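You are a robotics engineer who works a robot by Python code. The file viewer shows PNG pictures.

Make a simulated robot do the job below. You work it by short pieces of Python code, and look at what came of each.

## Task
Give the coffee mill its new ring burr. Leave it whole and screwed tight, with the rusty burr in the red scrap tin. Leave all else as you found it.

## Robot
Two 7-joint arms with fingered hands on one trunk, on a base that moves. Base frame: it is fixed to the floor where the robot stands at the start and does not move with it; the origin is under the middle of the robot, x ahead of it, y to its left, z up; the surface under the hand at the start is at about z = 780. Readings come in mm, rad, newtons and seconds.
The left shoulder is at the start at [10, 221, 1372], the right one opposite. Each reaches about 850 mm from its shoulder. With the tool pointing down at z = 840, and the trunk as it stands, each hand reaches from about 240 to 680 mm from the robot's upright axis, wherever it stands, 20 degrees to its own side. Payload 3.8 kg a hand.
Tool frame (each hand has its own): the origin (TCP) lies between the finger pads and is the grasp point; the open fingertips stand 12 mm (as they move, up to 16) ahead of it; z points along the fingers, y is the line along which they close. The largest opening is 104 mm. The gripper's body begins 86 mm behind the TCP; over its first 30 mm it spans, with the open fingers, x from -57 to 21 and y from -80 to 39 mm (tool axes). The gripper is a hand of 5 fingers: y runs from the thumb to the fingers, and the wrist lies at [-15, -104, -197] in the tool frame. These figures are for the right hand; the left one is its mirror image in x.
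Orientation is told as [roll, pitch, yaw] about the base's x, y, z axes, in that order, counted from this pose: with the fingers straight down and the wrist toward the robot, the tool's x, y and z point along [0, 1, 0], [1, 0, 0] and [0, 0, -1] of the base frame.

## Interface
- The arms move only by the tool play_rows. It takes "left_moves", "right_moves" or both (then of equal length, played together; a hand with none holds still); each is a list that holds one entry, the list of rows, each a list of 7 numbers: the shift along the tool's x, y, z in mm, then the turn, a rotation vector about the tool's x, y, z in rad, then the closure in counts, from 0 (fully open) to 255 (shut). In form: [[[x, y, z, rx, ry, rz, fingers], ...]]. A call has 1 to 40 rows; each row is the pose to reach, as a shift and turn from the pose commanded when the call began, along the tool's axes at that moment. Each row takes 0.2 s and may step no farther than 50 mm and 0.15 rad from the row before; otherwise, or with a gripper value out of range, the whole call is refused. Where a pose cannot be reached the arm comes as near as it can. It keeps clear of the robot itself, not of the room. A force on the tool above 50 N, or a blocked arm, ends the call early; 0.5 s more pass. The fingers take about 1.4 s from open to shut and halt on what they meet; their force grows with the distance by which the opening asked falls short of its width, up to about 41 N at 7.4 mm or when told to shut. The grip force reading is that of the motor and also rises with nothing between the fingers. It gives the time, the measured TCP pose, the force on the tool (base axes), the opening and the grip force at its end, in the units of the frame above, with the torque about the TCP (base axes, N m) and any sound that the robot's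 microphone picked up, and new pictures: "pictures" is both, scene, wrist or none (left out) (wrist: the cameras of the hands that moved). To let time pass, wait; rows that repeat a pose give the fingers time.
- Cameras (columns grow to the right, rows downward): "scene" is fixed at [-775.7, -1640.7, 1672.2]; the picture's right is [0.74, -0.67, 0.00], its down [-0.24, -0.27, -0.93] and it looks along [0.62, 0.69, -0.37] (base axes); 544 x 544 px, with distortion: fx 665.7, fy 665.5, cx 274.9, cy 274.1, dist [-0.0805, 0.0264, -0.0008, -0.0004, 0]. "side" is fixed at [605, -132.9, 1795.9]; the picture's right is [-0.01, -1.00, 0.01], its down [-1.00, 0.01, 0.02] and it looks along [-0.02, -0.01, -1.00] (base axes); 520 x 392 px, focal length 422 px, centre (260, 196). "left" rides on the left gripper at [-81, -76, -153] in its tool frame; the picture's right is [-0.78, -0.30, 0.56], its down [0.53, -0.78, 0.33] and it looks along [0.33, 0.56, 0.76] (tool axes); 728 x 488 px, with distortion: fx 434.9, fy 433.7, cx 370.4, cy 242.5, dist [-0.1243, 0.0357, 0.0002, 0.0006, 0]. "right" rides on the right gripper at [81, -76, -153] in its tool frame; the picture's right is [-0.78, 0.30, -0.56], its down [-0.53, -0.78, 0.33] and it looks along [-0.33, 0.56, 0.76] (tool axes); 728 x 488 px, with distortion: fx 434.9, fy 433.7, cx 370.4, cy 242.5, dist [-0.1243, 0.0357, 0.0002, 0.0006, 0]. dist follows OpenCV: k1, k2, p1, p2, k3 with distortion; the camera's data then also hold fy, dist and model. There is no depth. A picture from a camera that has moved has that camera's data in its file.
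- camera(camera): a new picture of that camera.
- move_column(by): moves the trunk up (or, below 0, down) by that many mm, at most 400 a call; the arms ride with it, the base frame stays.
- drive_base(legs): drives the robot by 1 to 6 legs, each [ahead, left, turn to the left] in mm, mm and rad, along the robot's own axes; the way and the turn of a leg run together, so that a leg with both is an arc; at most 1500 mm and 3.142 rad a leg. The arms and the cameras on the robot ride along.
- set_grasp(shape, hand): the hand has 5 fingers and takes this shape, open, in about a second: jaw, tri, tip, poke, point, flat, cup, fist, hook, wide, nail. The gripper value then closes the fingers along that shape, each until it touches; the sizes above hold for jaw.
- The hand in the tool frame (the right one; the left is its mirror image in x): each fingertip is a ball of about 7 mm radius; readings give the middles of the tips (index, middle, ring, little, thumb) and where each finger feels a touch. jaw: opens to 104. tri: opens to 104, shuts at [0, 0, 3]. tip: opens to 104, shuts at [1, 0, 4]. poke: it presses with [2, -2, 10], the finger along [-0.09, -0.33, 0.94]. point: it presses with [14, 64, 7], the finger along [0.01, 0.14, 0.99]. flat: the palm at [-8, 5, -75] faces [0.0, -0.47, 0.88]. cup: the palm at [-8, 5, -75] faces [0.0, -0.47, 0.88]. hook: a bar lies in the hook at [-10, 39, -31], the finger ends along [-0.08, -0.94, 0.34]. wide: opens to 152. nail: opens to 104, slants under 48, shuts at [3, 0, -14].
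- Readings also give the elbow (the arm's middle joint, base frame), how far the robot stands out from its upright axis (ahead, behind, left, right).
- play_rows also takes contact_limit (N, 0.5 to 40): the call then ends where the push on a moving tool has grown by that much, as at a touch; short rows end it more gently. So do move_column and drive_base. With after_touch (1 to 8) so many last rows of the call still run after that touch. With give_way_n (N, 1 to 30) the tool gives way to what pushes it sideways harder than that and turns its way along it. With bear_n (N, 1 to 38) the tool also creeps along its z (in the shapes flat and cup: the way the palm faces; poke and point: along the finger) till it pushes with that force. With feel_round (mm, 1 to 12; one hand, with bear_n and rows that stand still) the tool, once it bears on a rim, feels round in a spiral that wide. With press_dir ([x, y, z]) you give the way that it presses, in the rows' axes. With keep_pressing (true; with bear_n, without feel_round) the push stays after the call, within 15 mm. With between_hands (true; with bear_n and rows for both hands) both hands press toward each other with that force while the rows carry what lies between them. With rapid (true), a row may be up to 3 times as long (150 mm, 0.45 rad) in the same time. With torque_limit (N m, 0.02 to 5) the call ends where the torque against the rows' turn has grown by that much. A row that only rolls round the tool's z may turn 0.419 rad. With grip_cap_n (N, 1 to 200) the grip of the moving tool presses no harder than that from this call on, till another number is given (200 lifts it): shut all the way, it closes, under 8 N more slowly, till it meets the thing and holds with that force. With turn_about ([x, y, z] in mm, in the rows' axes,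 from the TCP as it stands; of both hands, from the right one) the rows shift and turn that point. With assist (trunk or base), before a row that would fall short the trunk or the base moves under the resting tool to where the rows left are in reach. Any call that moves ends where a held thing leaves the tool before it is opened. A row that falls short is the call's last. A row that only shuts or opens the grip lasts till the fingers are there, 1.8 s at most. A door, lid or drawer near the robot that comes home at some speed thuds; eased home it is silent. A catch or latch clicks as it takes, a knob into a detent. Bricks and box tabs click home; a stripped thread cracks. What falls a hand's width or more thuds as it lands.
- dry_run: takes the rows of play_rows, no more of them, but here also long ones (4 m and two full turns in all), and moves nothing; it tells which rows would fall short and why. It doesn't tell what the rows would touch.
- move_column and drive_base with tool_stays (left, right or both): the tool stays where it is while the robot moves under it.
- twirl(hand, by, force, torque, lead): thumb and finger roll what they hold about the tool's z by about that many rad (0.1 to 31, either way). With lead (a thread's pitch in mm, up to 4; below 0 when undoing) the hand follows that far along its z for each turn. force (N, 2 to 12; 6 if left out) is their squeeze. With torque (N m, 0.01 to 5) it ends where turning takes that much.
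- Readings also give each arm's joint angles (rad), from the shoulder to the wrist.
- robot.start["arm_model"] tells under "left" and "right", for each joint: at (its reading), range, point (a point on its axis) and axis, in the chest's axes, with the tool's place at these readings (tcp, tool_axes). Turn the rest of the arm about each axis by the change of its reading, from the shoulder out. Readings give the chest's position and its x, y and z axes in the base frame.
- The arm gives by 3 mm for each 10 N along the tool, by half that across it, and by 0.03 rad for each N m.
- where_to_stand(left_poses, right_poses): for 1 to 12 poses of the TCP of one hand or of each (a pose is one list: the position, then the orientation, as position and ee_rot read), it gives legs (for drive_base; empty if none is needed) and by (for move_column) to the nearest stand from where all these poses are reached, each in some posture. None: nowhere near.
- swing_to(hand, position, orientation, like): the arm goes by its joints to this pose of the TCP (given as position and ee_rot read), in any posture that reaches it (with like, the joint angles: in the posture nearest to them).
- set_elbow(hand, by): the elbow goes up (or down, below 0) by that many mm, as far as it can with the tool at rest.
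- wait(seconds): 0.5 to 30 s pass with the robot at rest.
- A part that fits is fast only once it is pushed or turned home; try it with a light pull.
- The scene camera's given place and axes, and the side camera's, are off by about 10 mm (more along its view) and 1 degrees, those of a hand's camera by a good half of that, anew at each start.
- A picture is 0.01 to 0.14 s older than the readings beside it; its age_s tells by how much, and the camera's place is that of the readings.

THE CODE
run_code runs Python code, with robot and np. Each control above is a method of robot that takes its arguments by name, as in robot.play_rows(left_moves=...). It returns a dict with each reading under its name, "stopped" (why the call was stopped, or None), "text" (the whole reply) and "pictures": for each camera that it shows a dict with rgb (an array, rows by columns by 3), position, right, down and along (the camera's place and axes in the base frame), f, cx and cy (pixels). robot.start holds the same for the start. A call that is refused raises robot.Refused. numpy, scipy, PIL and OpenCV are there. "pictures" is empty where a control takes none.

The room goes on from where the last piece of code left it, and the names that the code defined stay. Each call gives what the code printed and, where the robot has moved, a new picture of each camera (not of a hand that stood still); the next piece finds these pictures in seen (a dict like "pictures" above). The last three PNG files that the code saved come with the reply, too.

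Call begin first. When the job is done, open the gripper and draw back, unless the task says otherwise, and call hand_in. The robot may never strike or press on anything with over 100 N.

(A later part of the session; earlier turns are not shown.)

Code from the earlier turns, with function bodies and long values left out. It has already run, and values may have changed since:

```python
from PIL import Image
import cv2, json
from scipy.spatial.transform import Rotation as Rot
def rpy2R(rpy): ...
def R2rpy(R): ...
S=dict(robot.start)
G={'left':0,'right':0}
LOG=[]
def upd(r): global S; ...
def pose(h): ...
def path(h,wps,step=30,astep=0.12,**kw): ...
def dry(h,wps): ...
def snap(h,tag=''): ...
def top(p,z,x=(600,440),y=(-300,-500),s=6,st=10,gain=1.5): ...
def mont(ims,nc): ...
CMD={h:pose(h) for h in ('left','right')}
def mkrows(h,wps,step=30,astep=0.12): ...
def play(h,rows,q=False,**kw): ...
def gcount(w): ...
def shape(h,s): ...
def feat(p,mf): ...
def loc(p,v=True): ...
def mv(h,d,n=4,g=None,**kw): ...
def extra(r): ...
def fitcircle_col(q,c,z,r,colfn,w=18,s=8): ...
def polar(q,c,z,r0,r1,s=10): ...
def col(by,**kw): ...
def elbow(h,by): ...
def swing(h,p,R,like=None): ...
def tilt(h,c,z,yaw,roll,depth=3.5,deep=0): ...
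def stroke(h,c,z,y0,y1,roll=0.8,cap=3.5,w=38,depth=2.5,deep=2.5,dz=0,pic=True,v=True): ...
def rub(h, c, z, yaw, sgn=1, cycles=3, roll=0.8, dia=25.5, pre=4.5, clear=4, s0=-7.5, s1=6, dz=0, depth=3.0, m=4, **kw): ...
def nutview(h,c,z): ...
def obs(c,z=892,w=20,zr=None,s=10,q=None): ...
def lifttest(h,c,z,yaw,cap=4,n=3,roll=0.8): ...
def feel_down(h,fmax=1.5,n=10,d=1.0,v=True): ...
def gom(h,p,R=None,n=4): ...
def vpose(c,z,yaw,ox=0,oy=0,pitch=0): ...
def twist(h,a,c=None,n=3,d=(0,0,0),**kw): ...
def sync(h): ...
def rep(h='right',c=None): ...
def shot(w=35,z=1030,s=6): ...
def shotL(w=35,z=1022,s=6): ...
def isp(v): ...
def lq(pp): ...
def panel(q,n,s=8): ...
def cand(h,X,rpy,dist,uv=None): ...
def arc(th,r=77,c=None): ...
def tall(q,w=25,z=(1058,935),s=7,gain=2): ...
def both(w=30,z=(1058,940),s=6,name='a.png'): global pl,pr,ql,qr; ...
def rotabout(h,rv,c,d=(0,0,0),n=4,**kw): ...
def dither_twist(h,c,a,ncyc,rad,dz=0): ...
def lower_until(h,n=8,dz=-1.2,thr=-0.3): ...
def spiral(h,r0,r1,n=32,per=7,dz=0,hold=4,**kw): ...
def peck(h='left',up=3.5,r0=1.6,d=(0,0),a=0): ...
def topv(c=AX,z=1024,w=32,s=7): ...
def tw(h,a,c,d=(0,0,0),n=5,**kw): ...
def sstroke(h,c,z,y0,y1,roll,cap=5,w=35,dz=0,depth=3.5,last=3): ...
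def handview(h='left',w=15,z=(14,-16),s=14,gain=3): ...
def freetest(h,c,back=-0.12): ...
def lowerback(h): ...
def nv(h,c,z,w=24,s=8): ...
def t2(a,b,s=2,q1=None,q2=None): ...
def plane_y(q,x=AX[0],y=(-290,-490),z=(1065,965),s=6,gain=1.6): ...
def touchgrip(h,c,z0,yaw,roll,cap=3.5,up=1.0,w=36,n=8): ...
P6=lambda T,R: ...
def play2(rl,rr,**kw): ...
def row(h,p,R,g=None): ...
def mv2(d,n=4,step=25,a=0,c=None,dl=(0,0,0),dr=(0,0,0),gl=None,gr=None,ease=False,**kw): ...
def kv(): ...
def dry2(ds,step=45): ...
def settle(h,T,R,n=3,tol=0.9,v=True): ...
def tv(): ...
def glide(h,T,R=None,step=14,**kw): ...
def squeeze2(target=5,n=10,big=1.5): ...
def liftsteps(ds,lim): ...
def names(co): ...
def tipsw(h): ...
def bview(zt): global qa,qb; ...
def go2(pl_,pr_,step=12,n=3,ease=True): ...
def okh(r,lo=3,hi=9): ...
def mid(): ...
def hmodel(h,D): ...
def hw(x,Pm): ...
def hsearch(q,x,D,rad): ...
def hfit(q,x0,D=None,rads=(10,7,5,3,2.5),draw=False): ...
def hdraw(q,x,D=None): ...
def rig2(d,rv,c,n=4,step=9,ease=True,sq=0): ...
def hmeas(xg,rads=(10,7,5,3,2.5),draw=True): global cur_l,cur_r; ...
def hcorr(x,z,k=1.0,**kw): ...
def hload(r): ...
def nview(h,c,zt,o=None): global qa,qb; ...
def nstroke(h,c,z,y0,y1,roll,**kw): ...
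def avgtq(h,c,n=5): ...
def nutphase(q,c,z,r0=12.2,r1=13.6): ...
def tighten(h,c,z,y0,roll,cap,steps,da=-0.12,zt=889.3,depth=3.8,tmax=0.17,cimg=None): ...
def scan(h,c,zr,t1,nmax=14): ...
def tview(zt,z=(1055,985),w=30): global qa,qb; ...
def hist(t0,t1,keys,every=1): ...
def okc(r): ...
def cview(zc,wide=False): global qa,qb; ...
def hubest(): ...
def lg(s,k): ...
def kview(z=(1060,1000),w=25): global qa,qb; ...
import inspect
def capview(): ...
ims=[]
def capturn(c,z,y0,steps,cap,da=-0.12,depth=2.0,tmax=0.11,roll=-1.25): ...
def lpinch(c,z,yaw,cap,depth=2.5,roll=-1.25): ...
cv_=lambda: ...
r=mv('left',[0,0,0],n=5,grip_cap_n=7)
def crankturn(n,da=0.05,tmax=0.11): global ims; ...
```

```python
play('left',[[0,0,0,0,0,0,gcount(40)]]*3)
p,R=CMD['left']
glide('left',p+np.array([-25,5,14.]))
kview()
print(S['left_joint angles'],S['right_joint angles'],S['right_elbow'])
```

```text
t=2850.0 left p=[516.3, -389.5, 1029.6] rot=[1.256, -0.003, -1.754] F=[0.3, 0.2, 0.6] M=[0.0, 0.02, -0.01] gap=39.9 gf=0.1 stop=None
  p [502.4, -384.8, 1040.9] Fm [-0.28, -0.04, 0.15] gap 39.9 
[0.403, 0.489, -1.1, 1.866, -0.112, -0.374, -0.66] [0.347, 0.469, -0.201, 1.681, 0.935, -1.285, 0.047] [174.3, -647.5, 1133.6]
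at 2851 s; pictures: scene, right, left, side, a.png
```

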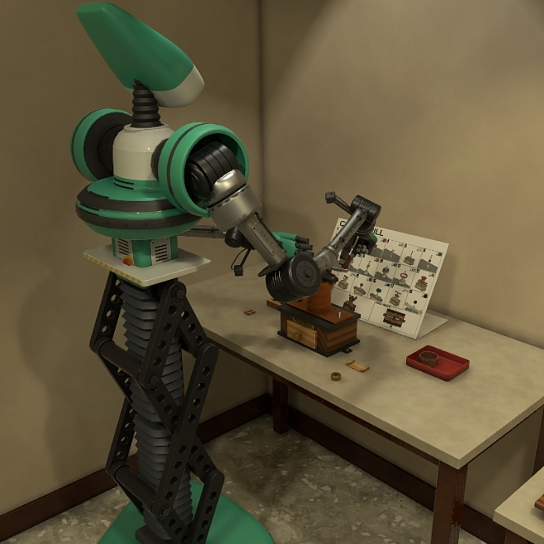

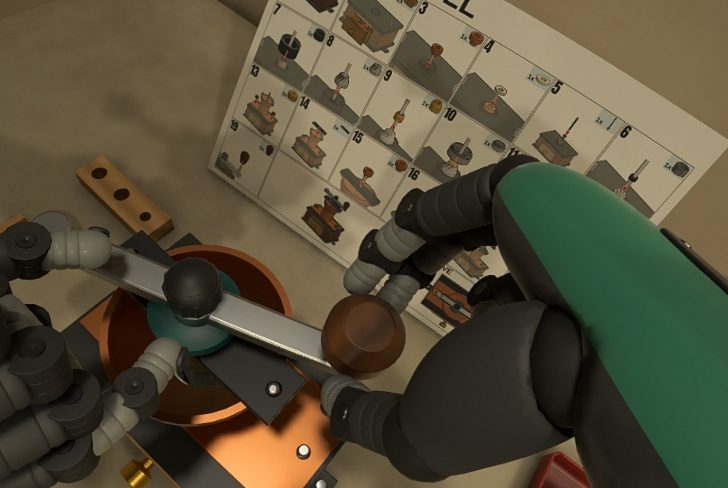

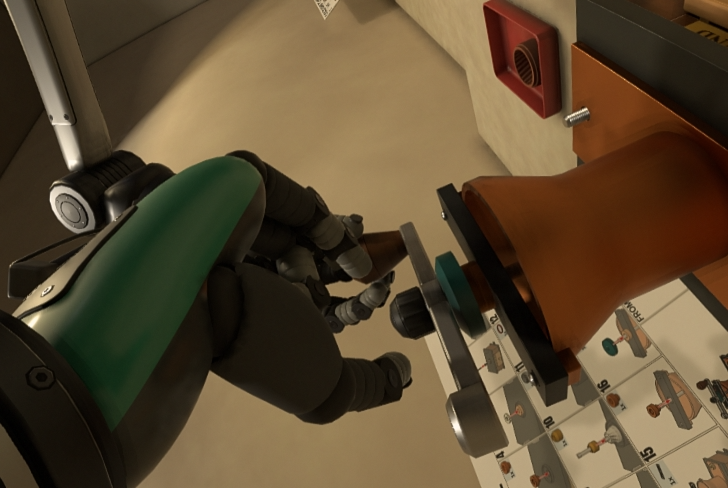

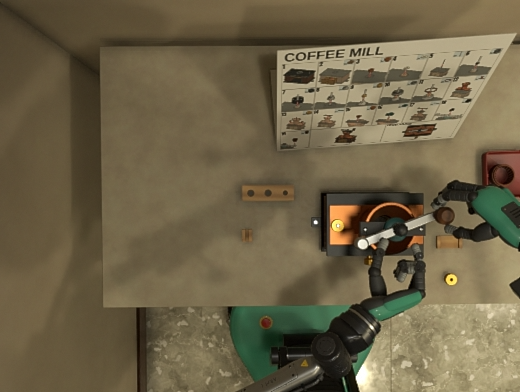

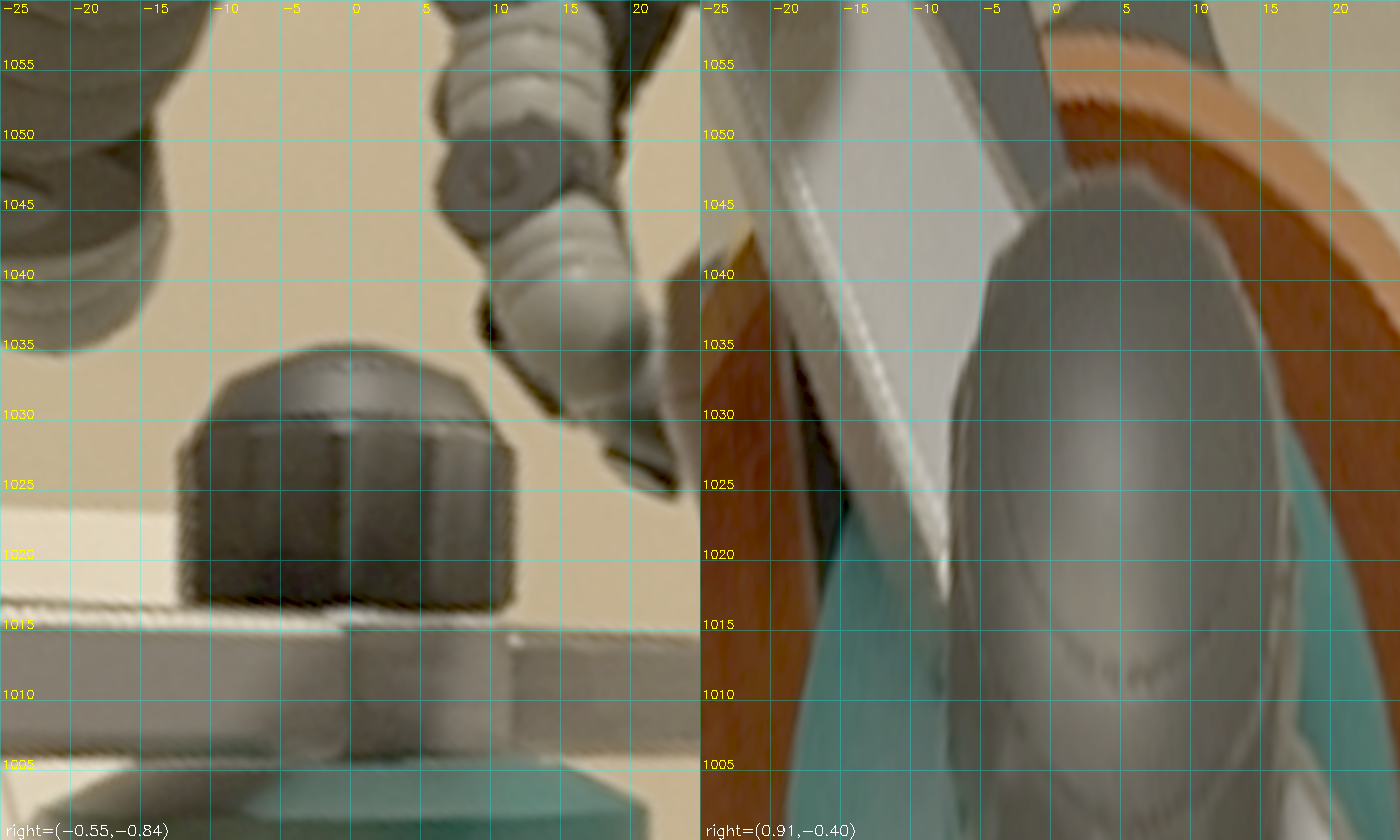

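```python
p,R=CMD['right']
wps=[]
for a in np.linspace(0,-0.35,8)[1:]:
    Q=Rot.from_rotvec([0,0,a]).as_matrix(); c=np.array([528,-390,p[2]]); wps.append((c+Q@(p-c),Q@R))
path('right',wps+[wps[-1]],astep=0.06)
KB=np.array([527.5,-465.5])
wr=[tilt('right',KB,1043,0,r_) for r_ in (0.5,0.6,0.7,0.78)]
dry('right',wr)
pl_,Rl_=CMD['left']
RT=rpy2R([0,0,-0.8])
wl=[(np.array([490,-370,1075.]),Rl_),(np.array([500,-350,1100.]),rpy2R([0.6,0,-1.3])),(np.array([515,-365,1100.]),RT),(np.array([528,-390,1060.]),RT),(np.array([528,-390,1028.]),RT)]
dry('left',wl)
```

```text
t=2853.7 right p=[525.4, -468.1, 1047.3] rot=[0.401, 0.0, 0.001] F=[0.4, 0.2, -0.4] M=[0.0, -0.04, 0.01] gap=31.7 gf=0.0 stop=None
every row is in reach
right fingertips at the last pose, as now bent (base frame): [[551.0, -459.0, 1049.0], [551.0, -471.0, 1036.0], [521.0, -524.0, 1068.0], [519.0, -537.0, 1064.0], [504.0, -466.0, 1043.0]]
every row is in reach
left fingertips at the last pose, as now bent (base frame): [[547.0, -409.0, 1024.0], [532.0, -381.0, 1076.0], [541.0, -367.0, 1083.0], [549.0, -358.0, 1090.0], [508.0, -369.0, 1025.0]]
at 2854 s; pictures: scene, right, side
```

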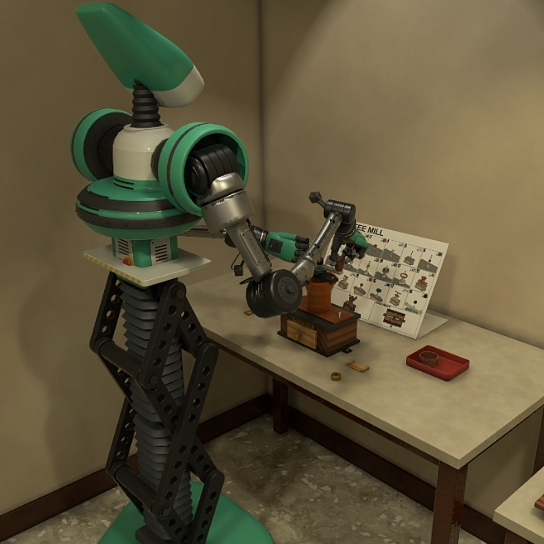

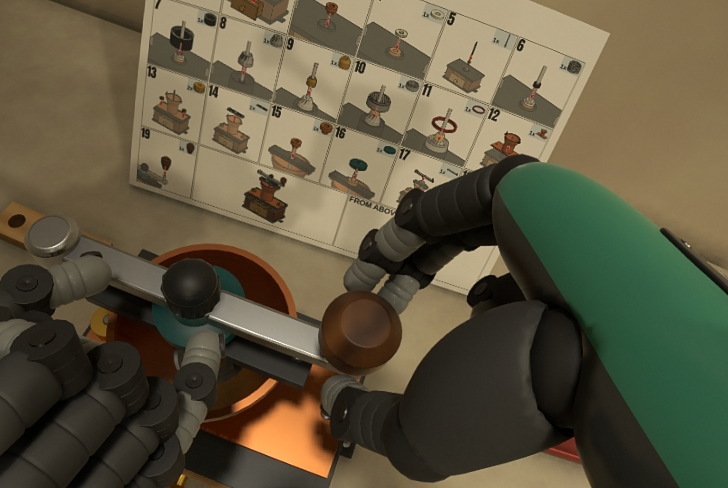

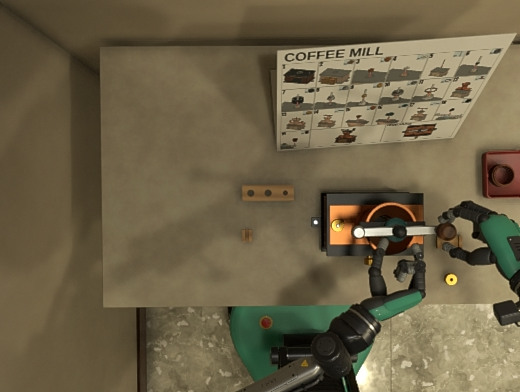

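```python
play('right',[[0,0,0,0,0,0,gcount(40)]]*2,q=True)
KB=np.array([528.0,-465.0])
wr=[tilt('right',KB,1043,0,r_) for r_ in (0.5,0.6,0.7,0.78)]
path('right',wr+[wr[-1]],astep=0.06)
path('left',wl[:3],astep=0.1)
print(S['left_joint angles'],S['left_elbow'])
shape('tri','left') if 'shape' in inspect.signature(shape).parameters and list(inspect.signature(shape).parameters)[0]=='shape' else None
```

```text
t=2856.4 right p=[528.9, -468.4, 1045.3] rot=[0.778, 0.006, 0.001] F=[0.4, 0.3, 0.4] M=[-0.01, -0.01, 0.02] gap=38.5 gf=0.0 stop=None
t=2860.5 left p=[515.7, -364.5, 1099.8] rot=[-0.002, -0.002, -0.797] F=[0.3, -0.8, -0.6] M=[0.01, 0.0, -0.02] gap=39.9 gf=0.0 stop=None
[0.731, 0.204, -0.822, 1.726, 0.618, -1.4, 0.162] [265.1, -37.6, 1168.3]
at 2860 s; pictures: scene, right, left, side
```

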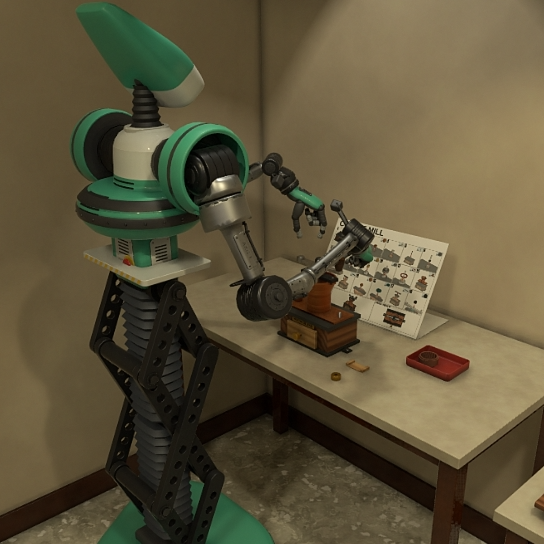

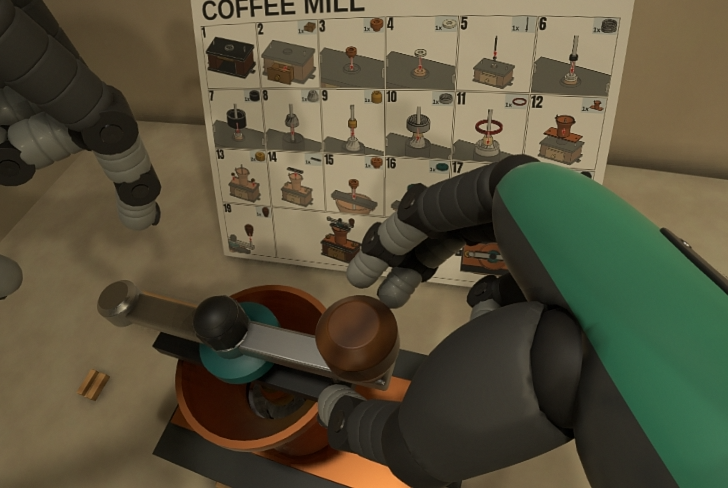

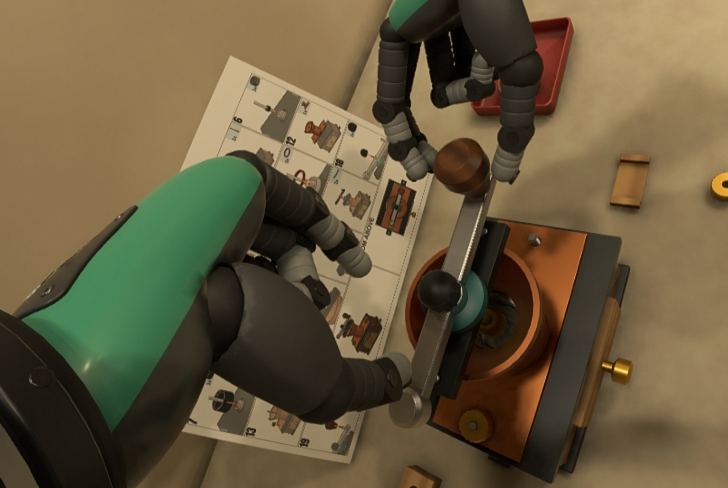

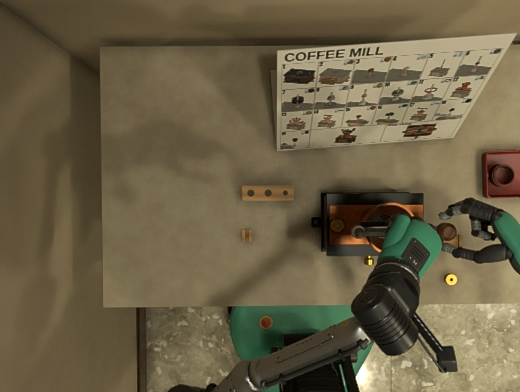

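```python
shape('left','tri')
play('left',[[0,0,0,0,0,0,gcount(24)]]*5)
print([k for k in S if 'left' in k])
pL,RL_=pose('left'); print(((tipsw('left')-pL)@RL_).round(1))
play('left',[[0,0,0,0,0,0,gcount(36)]]*3)
glide('left',[529,-390,1055])
pL,RL_=pose('left'); print(((tipsw('left')-pL)@RL_).round(1))
kview()
```

```text
t=2863.9 left p=[514.9, -364.5, 1099.2] rot=[-0.002, -0.002, -0.797] F=[0.3, -0.2, 0.0] M=[0.01, -0.01, -0.05] gap=24.0 gf=0.0 stop=None
['left_position', 'left_ee_rot', 'left_ft_force', 'left_moment', 'left_finger_gap', 'left_grip_force', 'left_shape', 'left_fingertips', 'left_joint angles', 'left_elbow', 'trunk travel left (down, up)', "left joints allow a turn about the tool's z of", 'left_mean force', 'stopped in row 3 (left hand)', 'left_touch', 'stopped in row 13 (left hand)', 'stopped in row 1 (left hand)', 'left hand out of reach, approached as far as the arm can', 'stopped in row 7 (left hand)', 'stopped in row 2 (left hand)']
[[ -8.1  18.9   3.9]
 [  9.4  19.1   3.2]
 [ 25.3  -6.8 -54.4]
 [ 36.7  -7.1 -61.7]
 [ -0.8 -20.6   3.4]]
t=2865.0 left p=[514.9, -364.5, 1099.2] rot=[-0.002, -0.002, -0.797] F=[-0.6, -0.1, -0.4] M=[-0.02, 0.01, 0.05] gap=34.6 gf=0.1 stop=None
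  p [528.2, -390.1, 1053.2] Fm [-0.17, -0.14, -0.02] gap 34.5 
[[ -7.1  25.    4.3]
 [  8.7  24.9   4.7]
 [ 25.3  -6.8 -54.4]
 [ 36.7  -7.1 -61.7]
 [  0.1 -25.7   2.9]]
at 2867 s; pictures: scene, left, side, a.png
```

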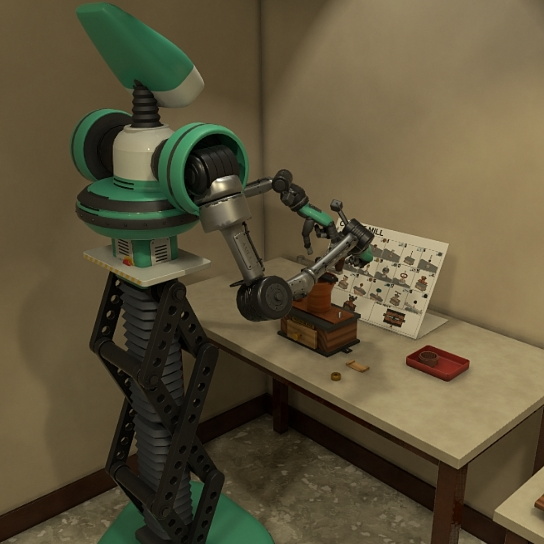

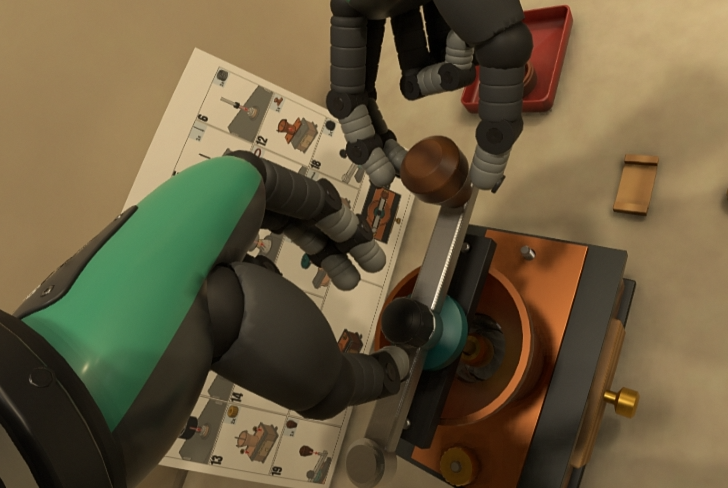

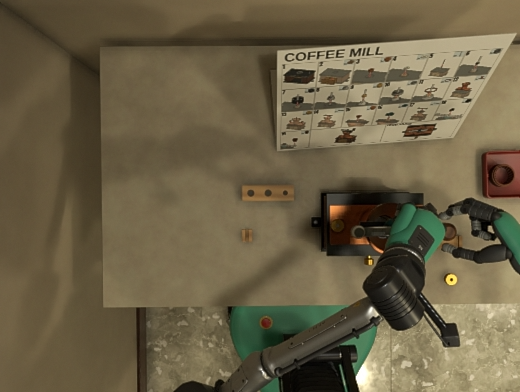

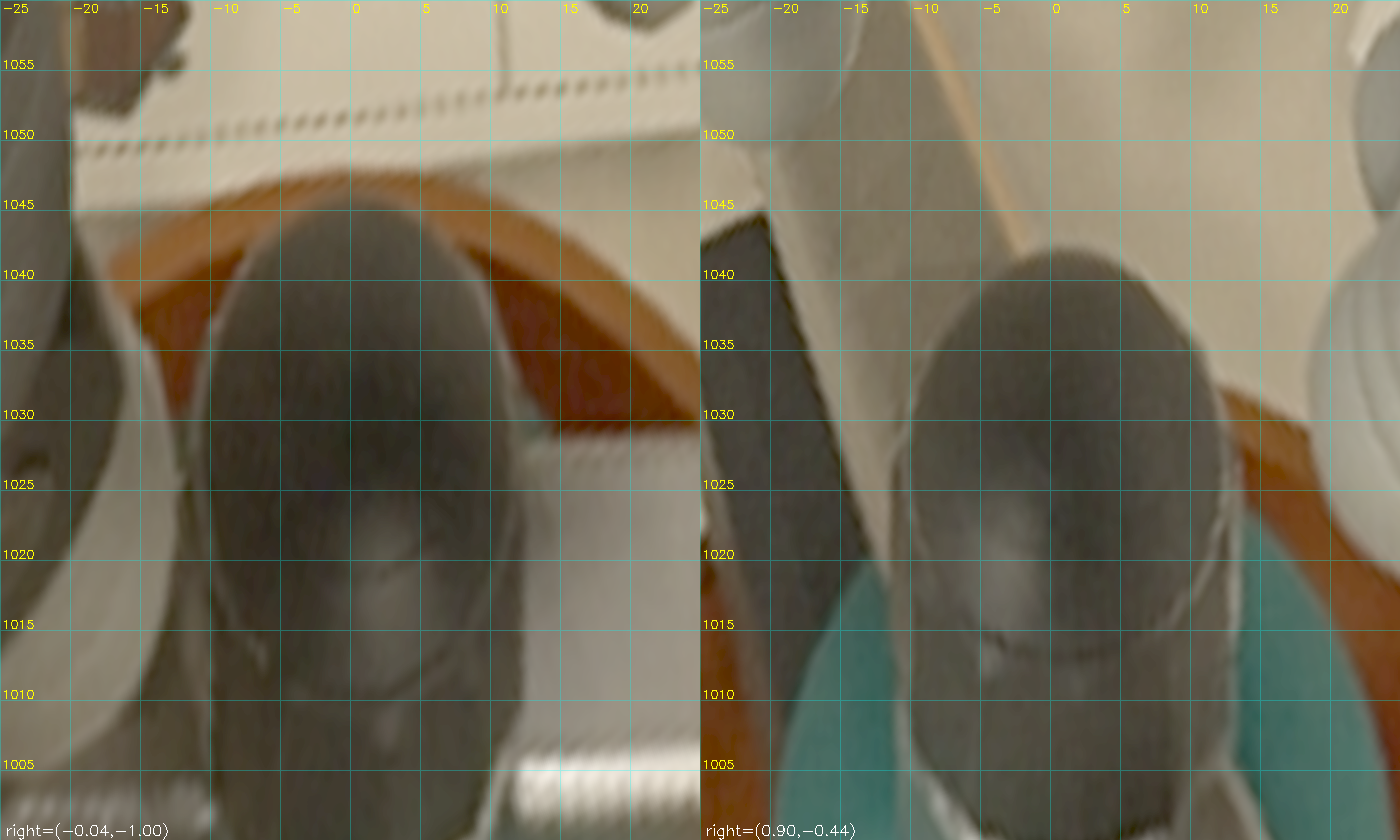

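```python
settle('left',np.array([526.7,-388.9,1036.]),RT,tol=0.8)
mv('left',[0,0,-4]); mv('left',[0,0,-2]); 
settle('left',np.array([526.7,-388.9,1028.6]),RT,tol=0.7)
r=mv('left',[0,0,0],g=255,grip_cap_n=5,n=5); print(r.get('left_touch'),tipsw('left')[[0,1,4]].round(1).tolist())
r=mv('left',[0,0,0],n=5,grip_cap_n=10); print(r.get('left_touch'),tipsw('left')[[0,1,4]].round(1).tolist())
kview()
```

```text
t=2868.9 left p=[525.7, -389.6, 1035.5] rot=[-0.002, -0.002, -0.797] F=[0.2, -0.3, 0.5] M=[0.03, -0.03, 0.02] gap=34.5 gf=0.1 stop=None
  d [ 0  0 -4] p [525.8, -390.4, 1031.6] Fm [-0.28, -0.22, 0.17] M [0.03, 0.01, 0.03] gap 34.5 0.0 
  d [ 0  0 -2] p [526.7, -390.0, 1029.1] Fm [0.04, 0.01, -0.12] M [0.03, -0.03, -0.03] gap 34.5 0.0 
t=2872.8 left p=[527.0, -388.7, 1028.6] rot=[0.003, 0.0, -0.804] F=[-0.2, -0.2, 0.6] M=[-0.02, 0.02, 0.01] gap=34.5 gf=0.0 stop=None
  d [0 0 0] p [526.6, -388.1, 1028.8] Fm [0.22, 0.15, 0.22] M [0.01, 0.02, 0.01] gap 16.2 4.6 
[[-7.1, 12.6, 2.8], [4.9, 10.9, 7.9], None, None, [-0.3, -10.6, 1.5]] [[531.0, -404.6, 1026.1], [542.0, -391.2, 1025.1], [516.8, -378.4, 1026.6]]
  d [0 0 0] p [529.1, -387.3, 1030.2] Fm [1.6, 1.67, 1.71] M [0.04, -0.05, 0.01] gap 9.8 10.3 
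[[-7.7, 13.8, 4.1], [3.7, 1.8, 6.2], None, None, [1.7, -4.9, 0.8]] [[533.6, -405.4, 1025.5], [538.3, -385.2, 1028.7], [526.5, -379.5, 1029.5]]
at 2876 s; pictures: scene, left, side, a.png
```

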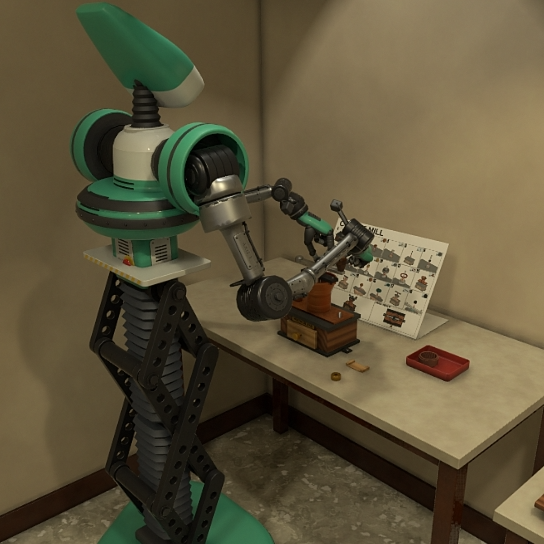

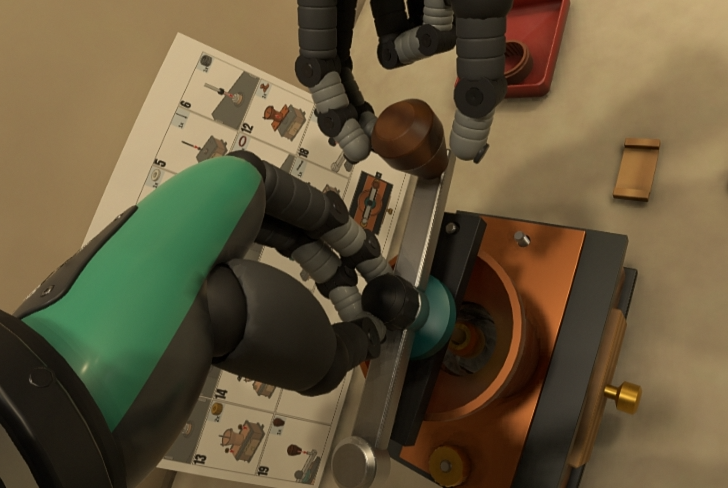

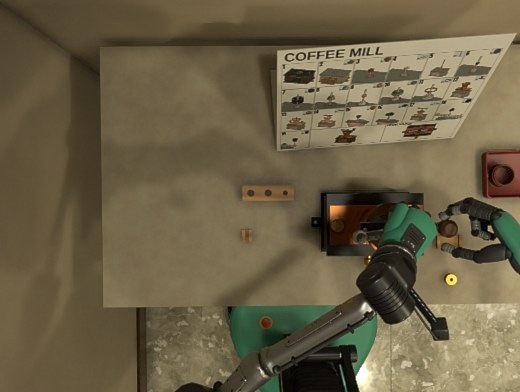

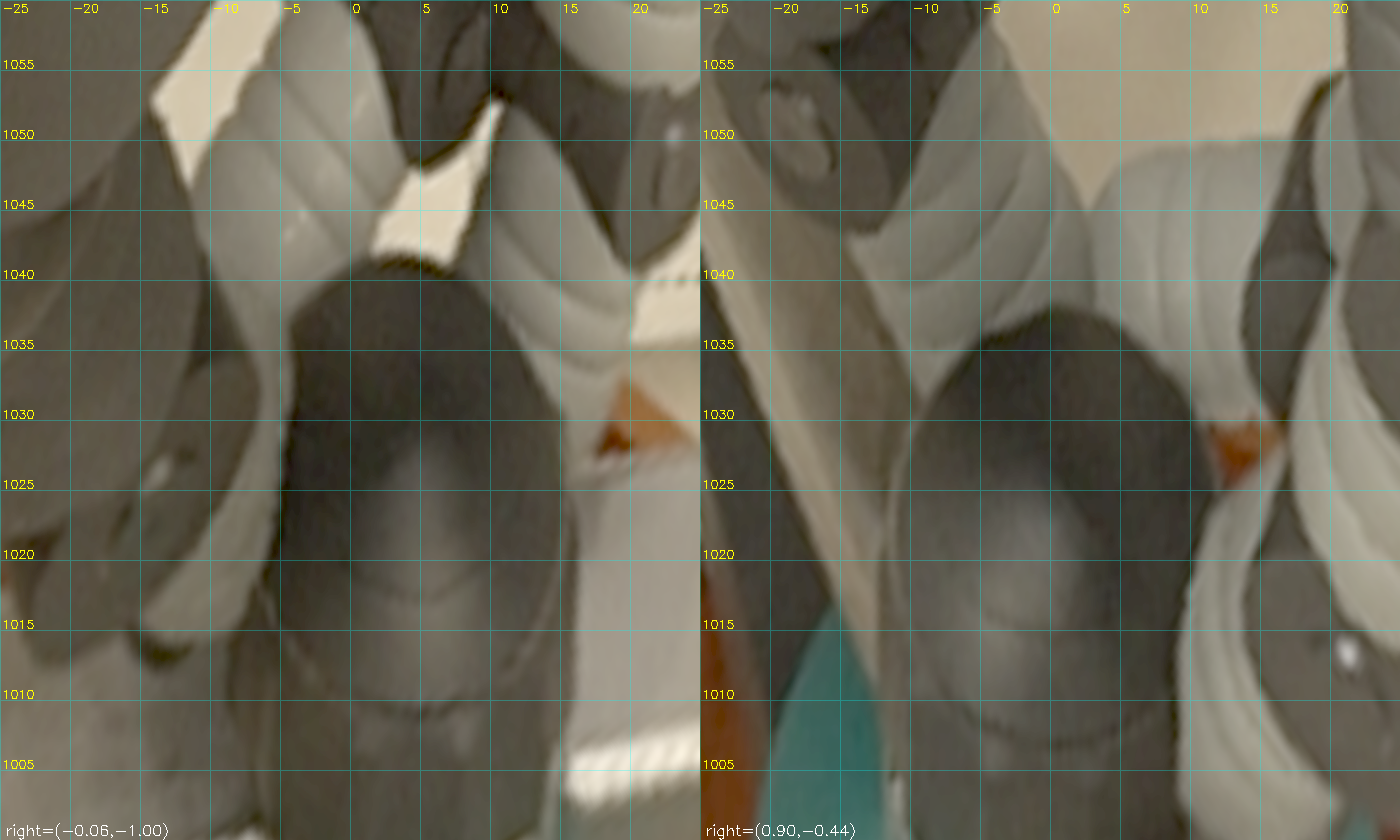

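```python
play('left',[[0,0,0,0,0,0,gcount(36)]]*3)
glide('left',[526.7,-388.9,1036.])
# right: lean further out and bring the crank to -0.25
def knobat(th): return np.array([527.5+75.3*np.sin(th),-389.8-75.3*np.cos(th)])
wr=[tilt('right',knobat(0),1042.5,0,r_) for r_ in (0.86,0.95)]+[tilt('right',knobat(t),1042.5,0,0.95) for t in np.linspace(0,-0.3,6)[1:]]
dry('right',wr)
path('right',wr+[wr[-1]],astep=0.05)
RT=rpy2R([0,0,-0.3])
dry('left',[(np.array([526.7,-389.2,1036.]),RT),(np.array([526.7,-389.2,1025.]),RT)])
```

```text
t=2878.6 left p=[530.7, -387.6, 1030.9] rot=[0.002, -0.004, -0.8] F=[-0.4, -0.1, -0.7] M=[0.01, 0.01, 0.01] gap=37.0 gf=0.0 stop=None
  p [524.9, -388.9, 1032.7] Fm [0.19, -0.08, -0.07] gap 37.0 
every row is in reach
right fingertips at the last pose, as now bent (base frame): [[532.0, -456.0, 1050.0], [532.0, -466.0, 1035.0], [498.0, -523.0, 1057.0], [496.0, -536.0, 1052.0], [477.0, -462.0, 1043.0]]
t=2881.8 right p=[506.1, -464.7, 1044.5] rot=[0.947, 0.003, 0.001] F=[0.1, -0.8, 0.2] M=[-0.01, 0.03, -0.01] gap=38.9 gf=0.1 stop=None
every row is in reach
left fingertips at the last pose, as now bent (base frame): [[545.0, -406.0, 1020.0], [551.0, -389.0, 1020.0], [525.0, -364.0, 1079.0], [527.0, -353.0, 1086.0], [499.0, -382.0, 1021.0]]
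at 2882 s; pictures: scene, right, left, side
```

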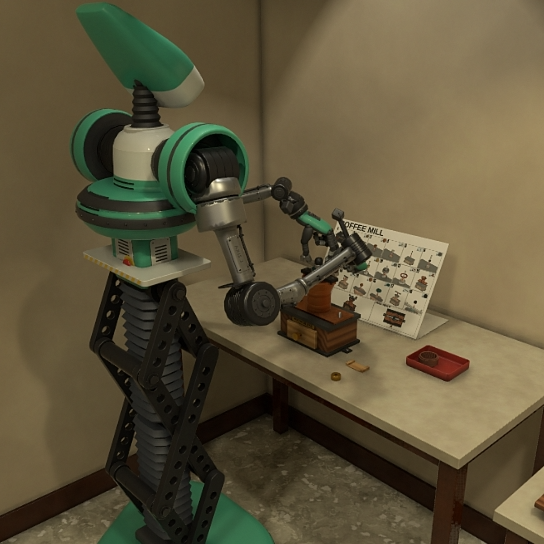

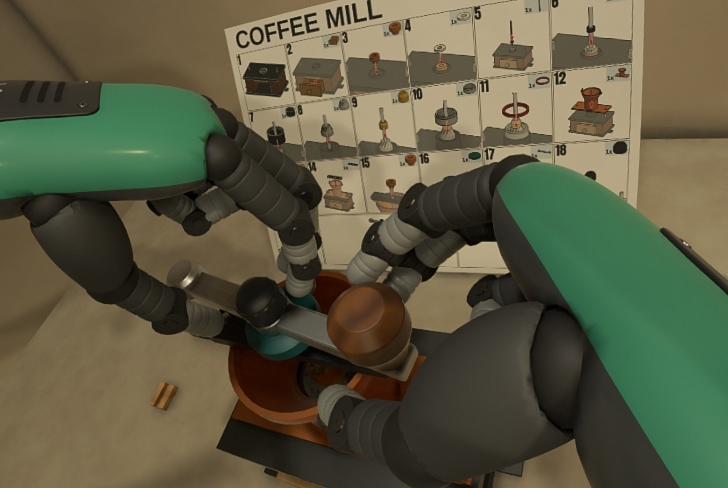

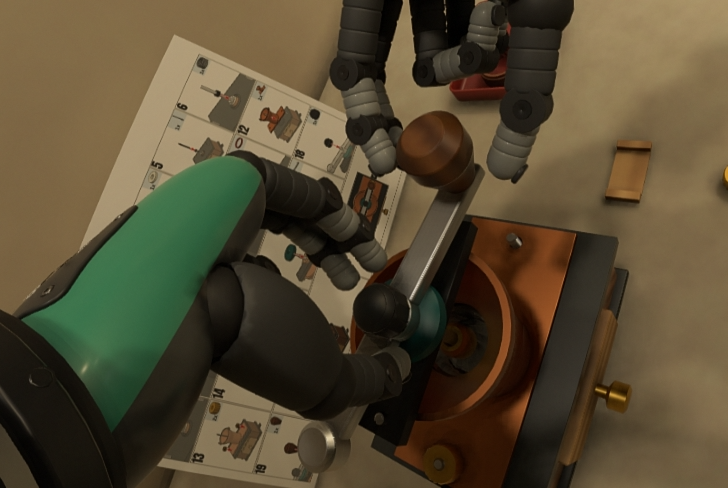

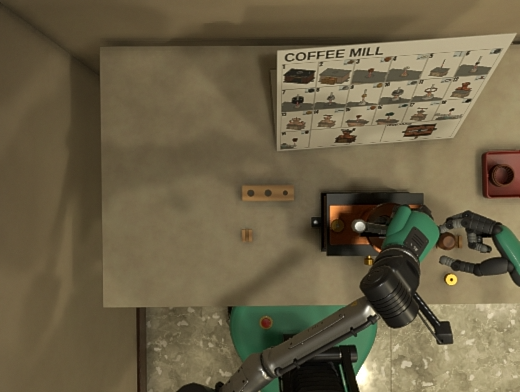

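```python
RT=rpy2R([0,0,-0.22])
glide('left',[526.3,-389.8,1036.],RT)
settle('left',np.array([526.3,-389.8,1030.]),RT,tol=0.8)
settle('left',np.array([526.3,-389.8,1025.0]),RT,tol=0.7)
r=mv('left',[0,0,0],g=255,grip_cap_n=5,n=5); print(r.get('left_touch'),tipsw('left')[[0,1,4]].round(1).tolist())
r=mv('left',[0,0,0],n=5,grip_cap_n=8); print(r.get('left_touch'),tipsw('left')[[0,1,4]].round(1).tolist())
kview()
```

```text
p [524.5, -389.6, 1034.5] Fm [-0.18, -0.11, -0.2] gap 37.0 
t=2885.8 left p=[526.7, -389.6, 1029.8] rot=[0.006, -0.002, -0.214] F=[0.0, 0.9, 0.0] M=[0.03, 0.03, 0.02] gap=37.0 gf=0.0 stop=None
t=2887.9 left p=[525.5, -390.1, 1023.6] rot=[-0.001, 0.004, -0.225] F=[0.5, 0.3, -0.2] M=[-0.01, 0.03, 0.0] gap=37.0 gf=0.1 stop=None
  d [0 0 0] p [527.3, -388.9, 1025.5] Fm [0.68, 0.09, 1.21] M [-0.04, -0.04, 0.01] gap 13.5 5.0 
[[-8.1, 11.2, 4.8], [11.6, 8.7, 9.2], None, None, [1.3, -12.1, 1.4]] [[537.0, -399.8, 1020.5], [540.1, -382.1, 1022.4], [513.4, -383.8, 1023.4]]
  d [0 0 0] p [525.5, -387.8, 1026.9] Fm [0.68, 1.52, 4.37] M [0.14, 0.04, 0.05] gap 10.9 7.9 
[[-9.2, 12.3, 4.9], [5.8, 7.2, 8.1], None, None, [1.2, -10.2, 1.9]] [[536.5, -400.2, 1022.3], [536.3, -379.7, 1024.9], [513.4, -383.9, 1025.5]]
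at 2895 s; pictures: scene, left, side, a.png
```

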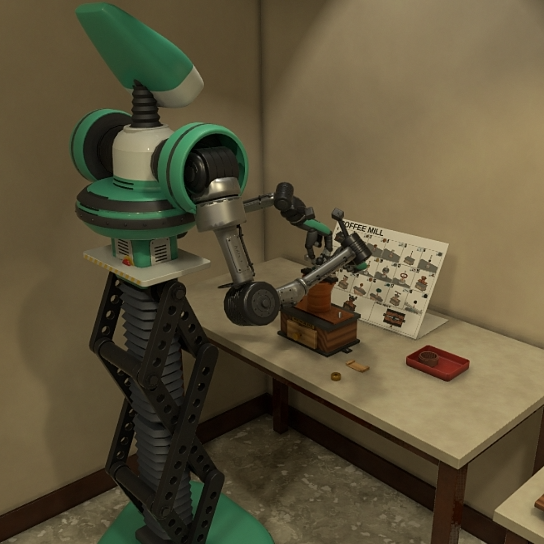

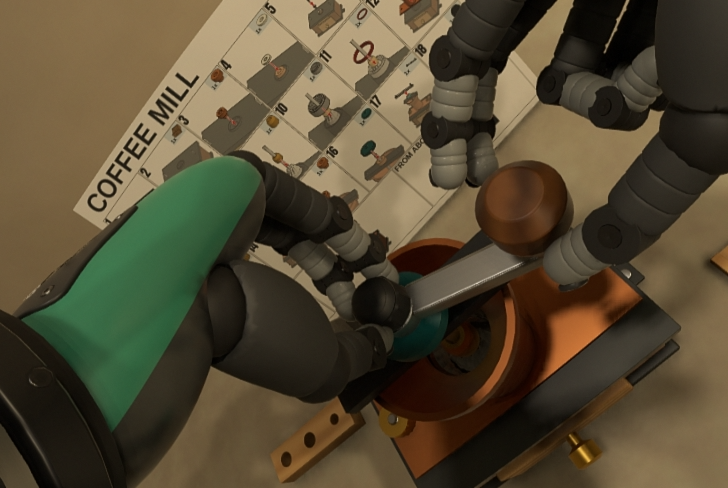

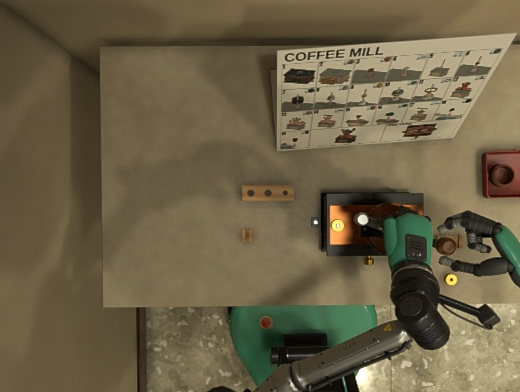

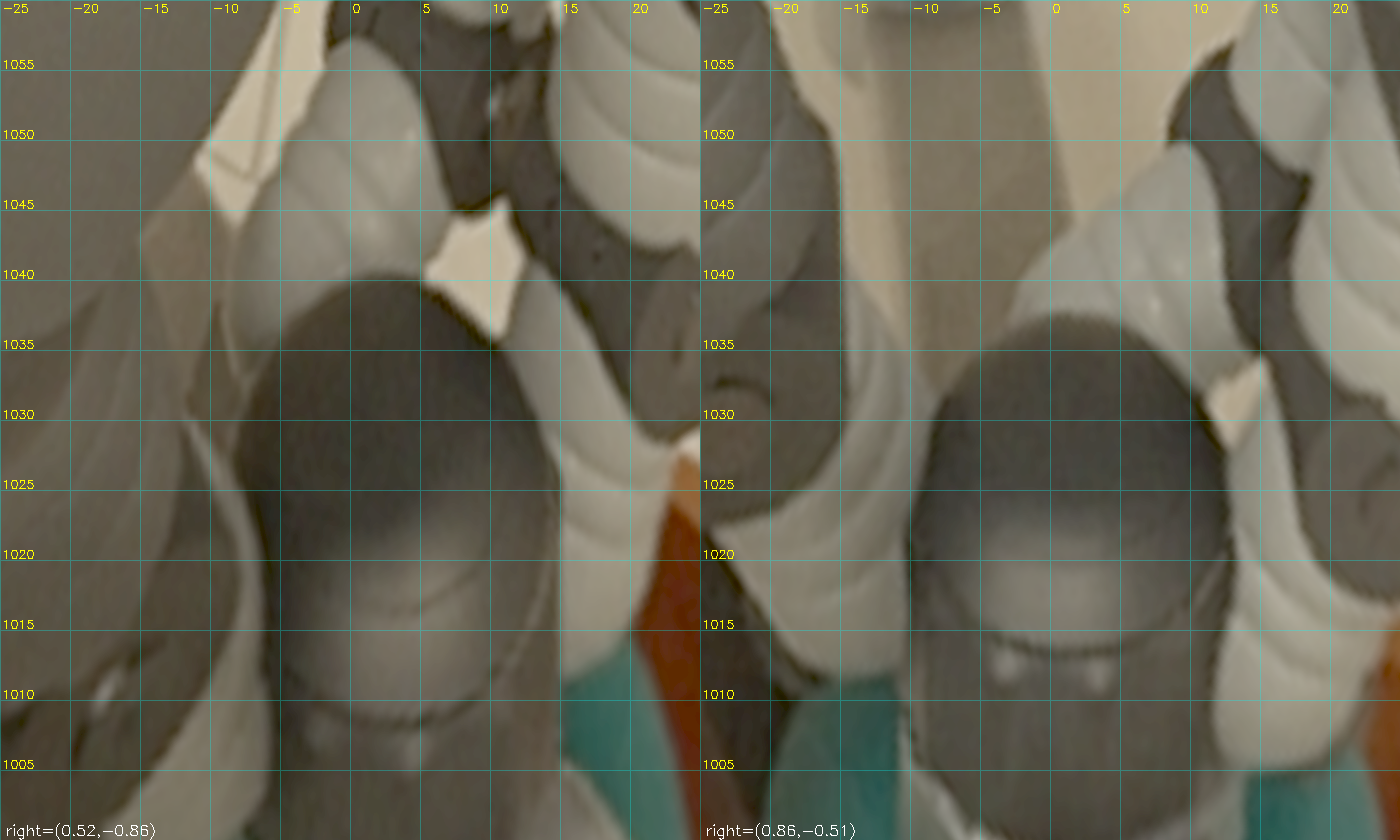

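```python
def lcrop(cx=385,cy=303,w=42,s=5,g=3.0,n=2):
    im=np.mean([snap('left')['rgb'].astype(float) for _ in range(n)],0)[cy-w:cy+w,cx-w:cx+w]
    im=255*np.clip(im*g/255,0,1)**0.9
    return cv2.resize(im.astype(np.uint8),None,fx=s,fy=s,interpolation=cv2.INTER_CUBIC)
def crankturn2(ths,tmax=0.11,fmax=7,crop=lcrop):
    ims=[crop()]
    for th in ths:
        rows=mkrows('right',[tilt('right',knobat(th),1042.5,0,0.95)],step=2.5)
        r=play('right',rows+[rows[-1]]*6,q=True); Fr=np.array(r.get('right_mean force')); Fl=r.get('left_mean force'); t=r.get('left_touch')
        rr=pose('right')[0]-[527.5,-390,0]; tqr=(rr[0]*Fr[1]-rr[1]*Fr[0])/1000
        tq=avgtq('left',[527,-390],3); ims.append(crop())
        print('th %.2f'%th,S['right_position'],'Fr',Fr,'tqr %.3f tql %.3f'%(tqr,tq),'Fl',Fl,'gap',S['left_finger_gap'],t and [t[0],t[1],t[4]],r['stopped'] or '')
        if r['stopped'] or abs(tqr)>tmax or np.linalg.norm(Fl)>fmax: break
    Image.fromarray(mont(ims,4)).save('/tmp/b.png')
crankturn2([-0.26,-0.21,-0.16,-0.11,-0.06,-0.01,0.04])
```

```text
th -0.26 [507.2, -465.4, 1044.9] Fr [ 0.06  0.05 -0.26] tqr 0.004 tql 0.004 Fl [0.2, 3.03, 4.9] gap 10.9 [[-9.7, 11.9, 5.0], [6.1, 6.5, 7.9], [0.9, -9.5, 2.1]] 
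th -0.21 [511.5, -466.1, 1044.9] Fr [-0.15 -0.15  0.27] tqr -0.009 tql 0.022 Fl [0.8, 2.42, 5.04] gap 10.5 None 
th -0.16 [515.0, -466.0, 1044.4] Fr [ 0.18 -0.38 -0.14] tqr 0.018 tql -0.019 Fl [2.95, 4.97, 6.52] gap 0.2 [[-11.4, 9.4, 5.5], None, [-0.3, -2.5, 0.7]]
at 2910 s; pictures: scene, right, left, side, b.png
```

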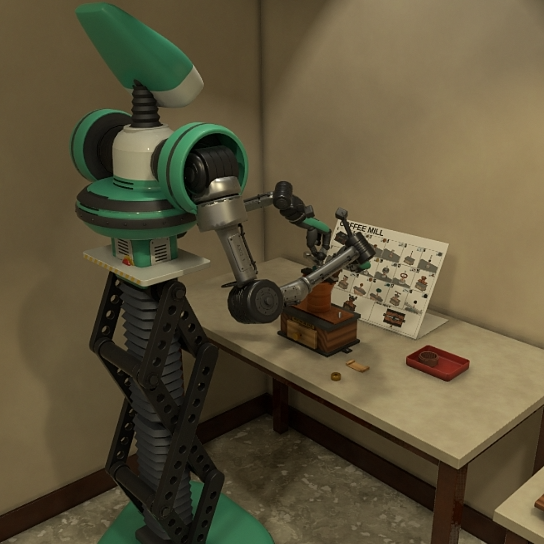

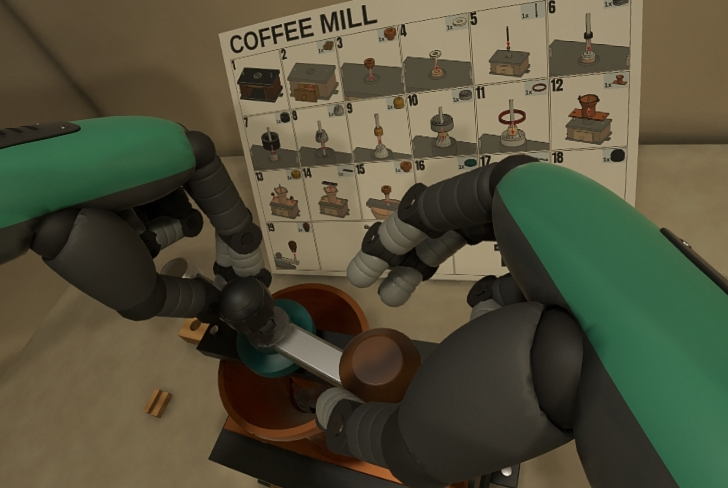

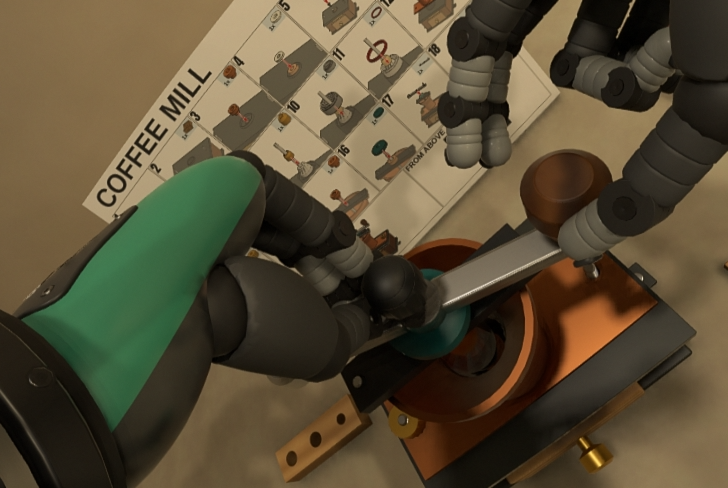

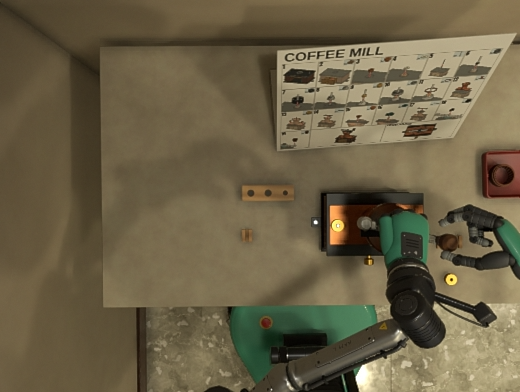

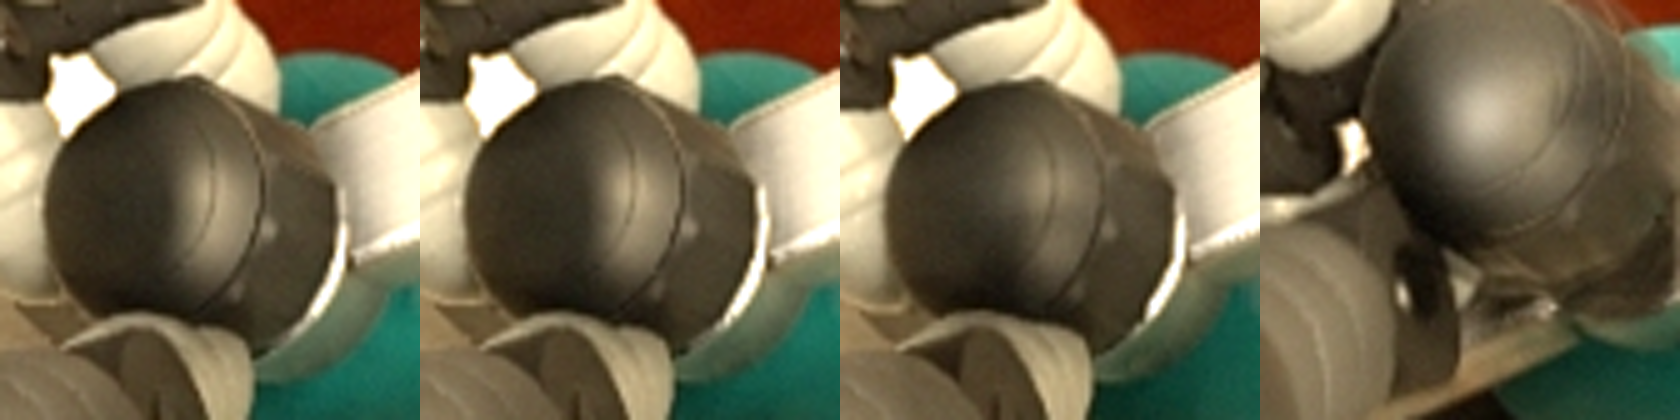

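```python
r=upd(robot.wait(seconds=1.0)); print(r['text'])
for s in LOG[-14:]:
    if 'heard' in s: print('HEARD',lg(s,'time_s'), s[s.find('heard'):][:100])
a=snap('left')['rgb']; b=snap('right')['rgb']
f=lambda im,cx,cy,w=80: cv2.resize(np.clip(im[cy-w:cy+w,cx-w:cx+w]*2.2,0,255).astype(np.uint8),None,fx=5,fy=5,interpolation=cv2.INTER_CUBIC)
Image.fromarray(np.hstack([f(a,400,305),f(b,260,315)])).save('/tmp/a.png')
```

```text
time_s: 2914.5
left_position: [528.7, -382.0, 1029.9]
left_ee_rot: [-0.006, -0.008, -0.208]
left_ft_force: [4.4, 12.0, 11.2]
left_mean force: [3.67, 13.07, 11.94]
left_moment: [-0.3, 0.08, 0.1]
left_finger_gap: 0.2
left_grip_force: 7.8
left_shape: tri
left_fingertips: [[-13.6, 8.8, 5.8], [9.7, -4.6, -0.2], [25.6, -4.2, -66.4], [38.3, -4.6, -70.4], [-3.0, 3.1, -0.6]]
left_joint angles: [0.641, 0.058, -0.942, 1.571, 0.11, -1.415, 0.77]
left_elbow: [249.7, -83.0, 1146.2]
right_position: [514.7, -466.6, 1044.8]
right_ee_rot: [0.947, 0.001, 0.003]
right_ft_force: [-1.0, -0.2, -0.6]
right_mean force: [-1.03, -0.12, 0.31]
right_moment: [0.04, 0.02, 0.03]
right_finger_gap: 41.3
right_grip_force: 0.0
right_shape: tri
right_fingertips: [[9.7, 27.6, 4.3], [-8.7, 28.2, 3.9], [-24.0, -6.8, -55.3], [-36.1, -8.7, -61.5], [0.1, -30.0, 3.0]]
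right_joint angles: [-0.01, 0.358, 0.098, 1.796, 1.203, -1.084, 0.209]
right_elbow: [86.0, -622.2, 1097.5]
trunk travel left (down, up): [-441.0, 15.0]
robot x, y, heading: [48.8, -297.9, 0.005]
stands out: [529.0, 335.0, 318.0, 399.0]
chest position: [18.4, -295.1, 1371.3]
chest axes: [[1.0, 0.0018, -0.0005], [-0.0018, 1.0, -0.0022], [0.0005, 0.0022, 1.0]]
at 2915 s; pictures: scene, side, a.png
```

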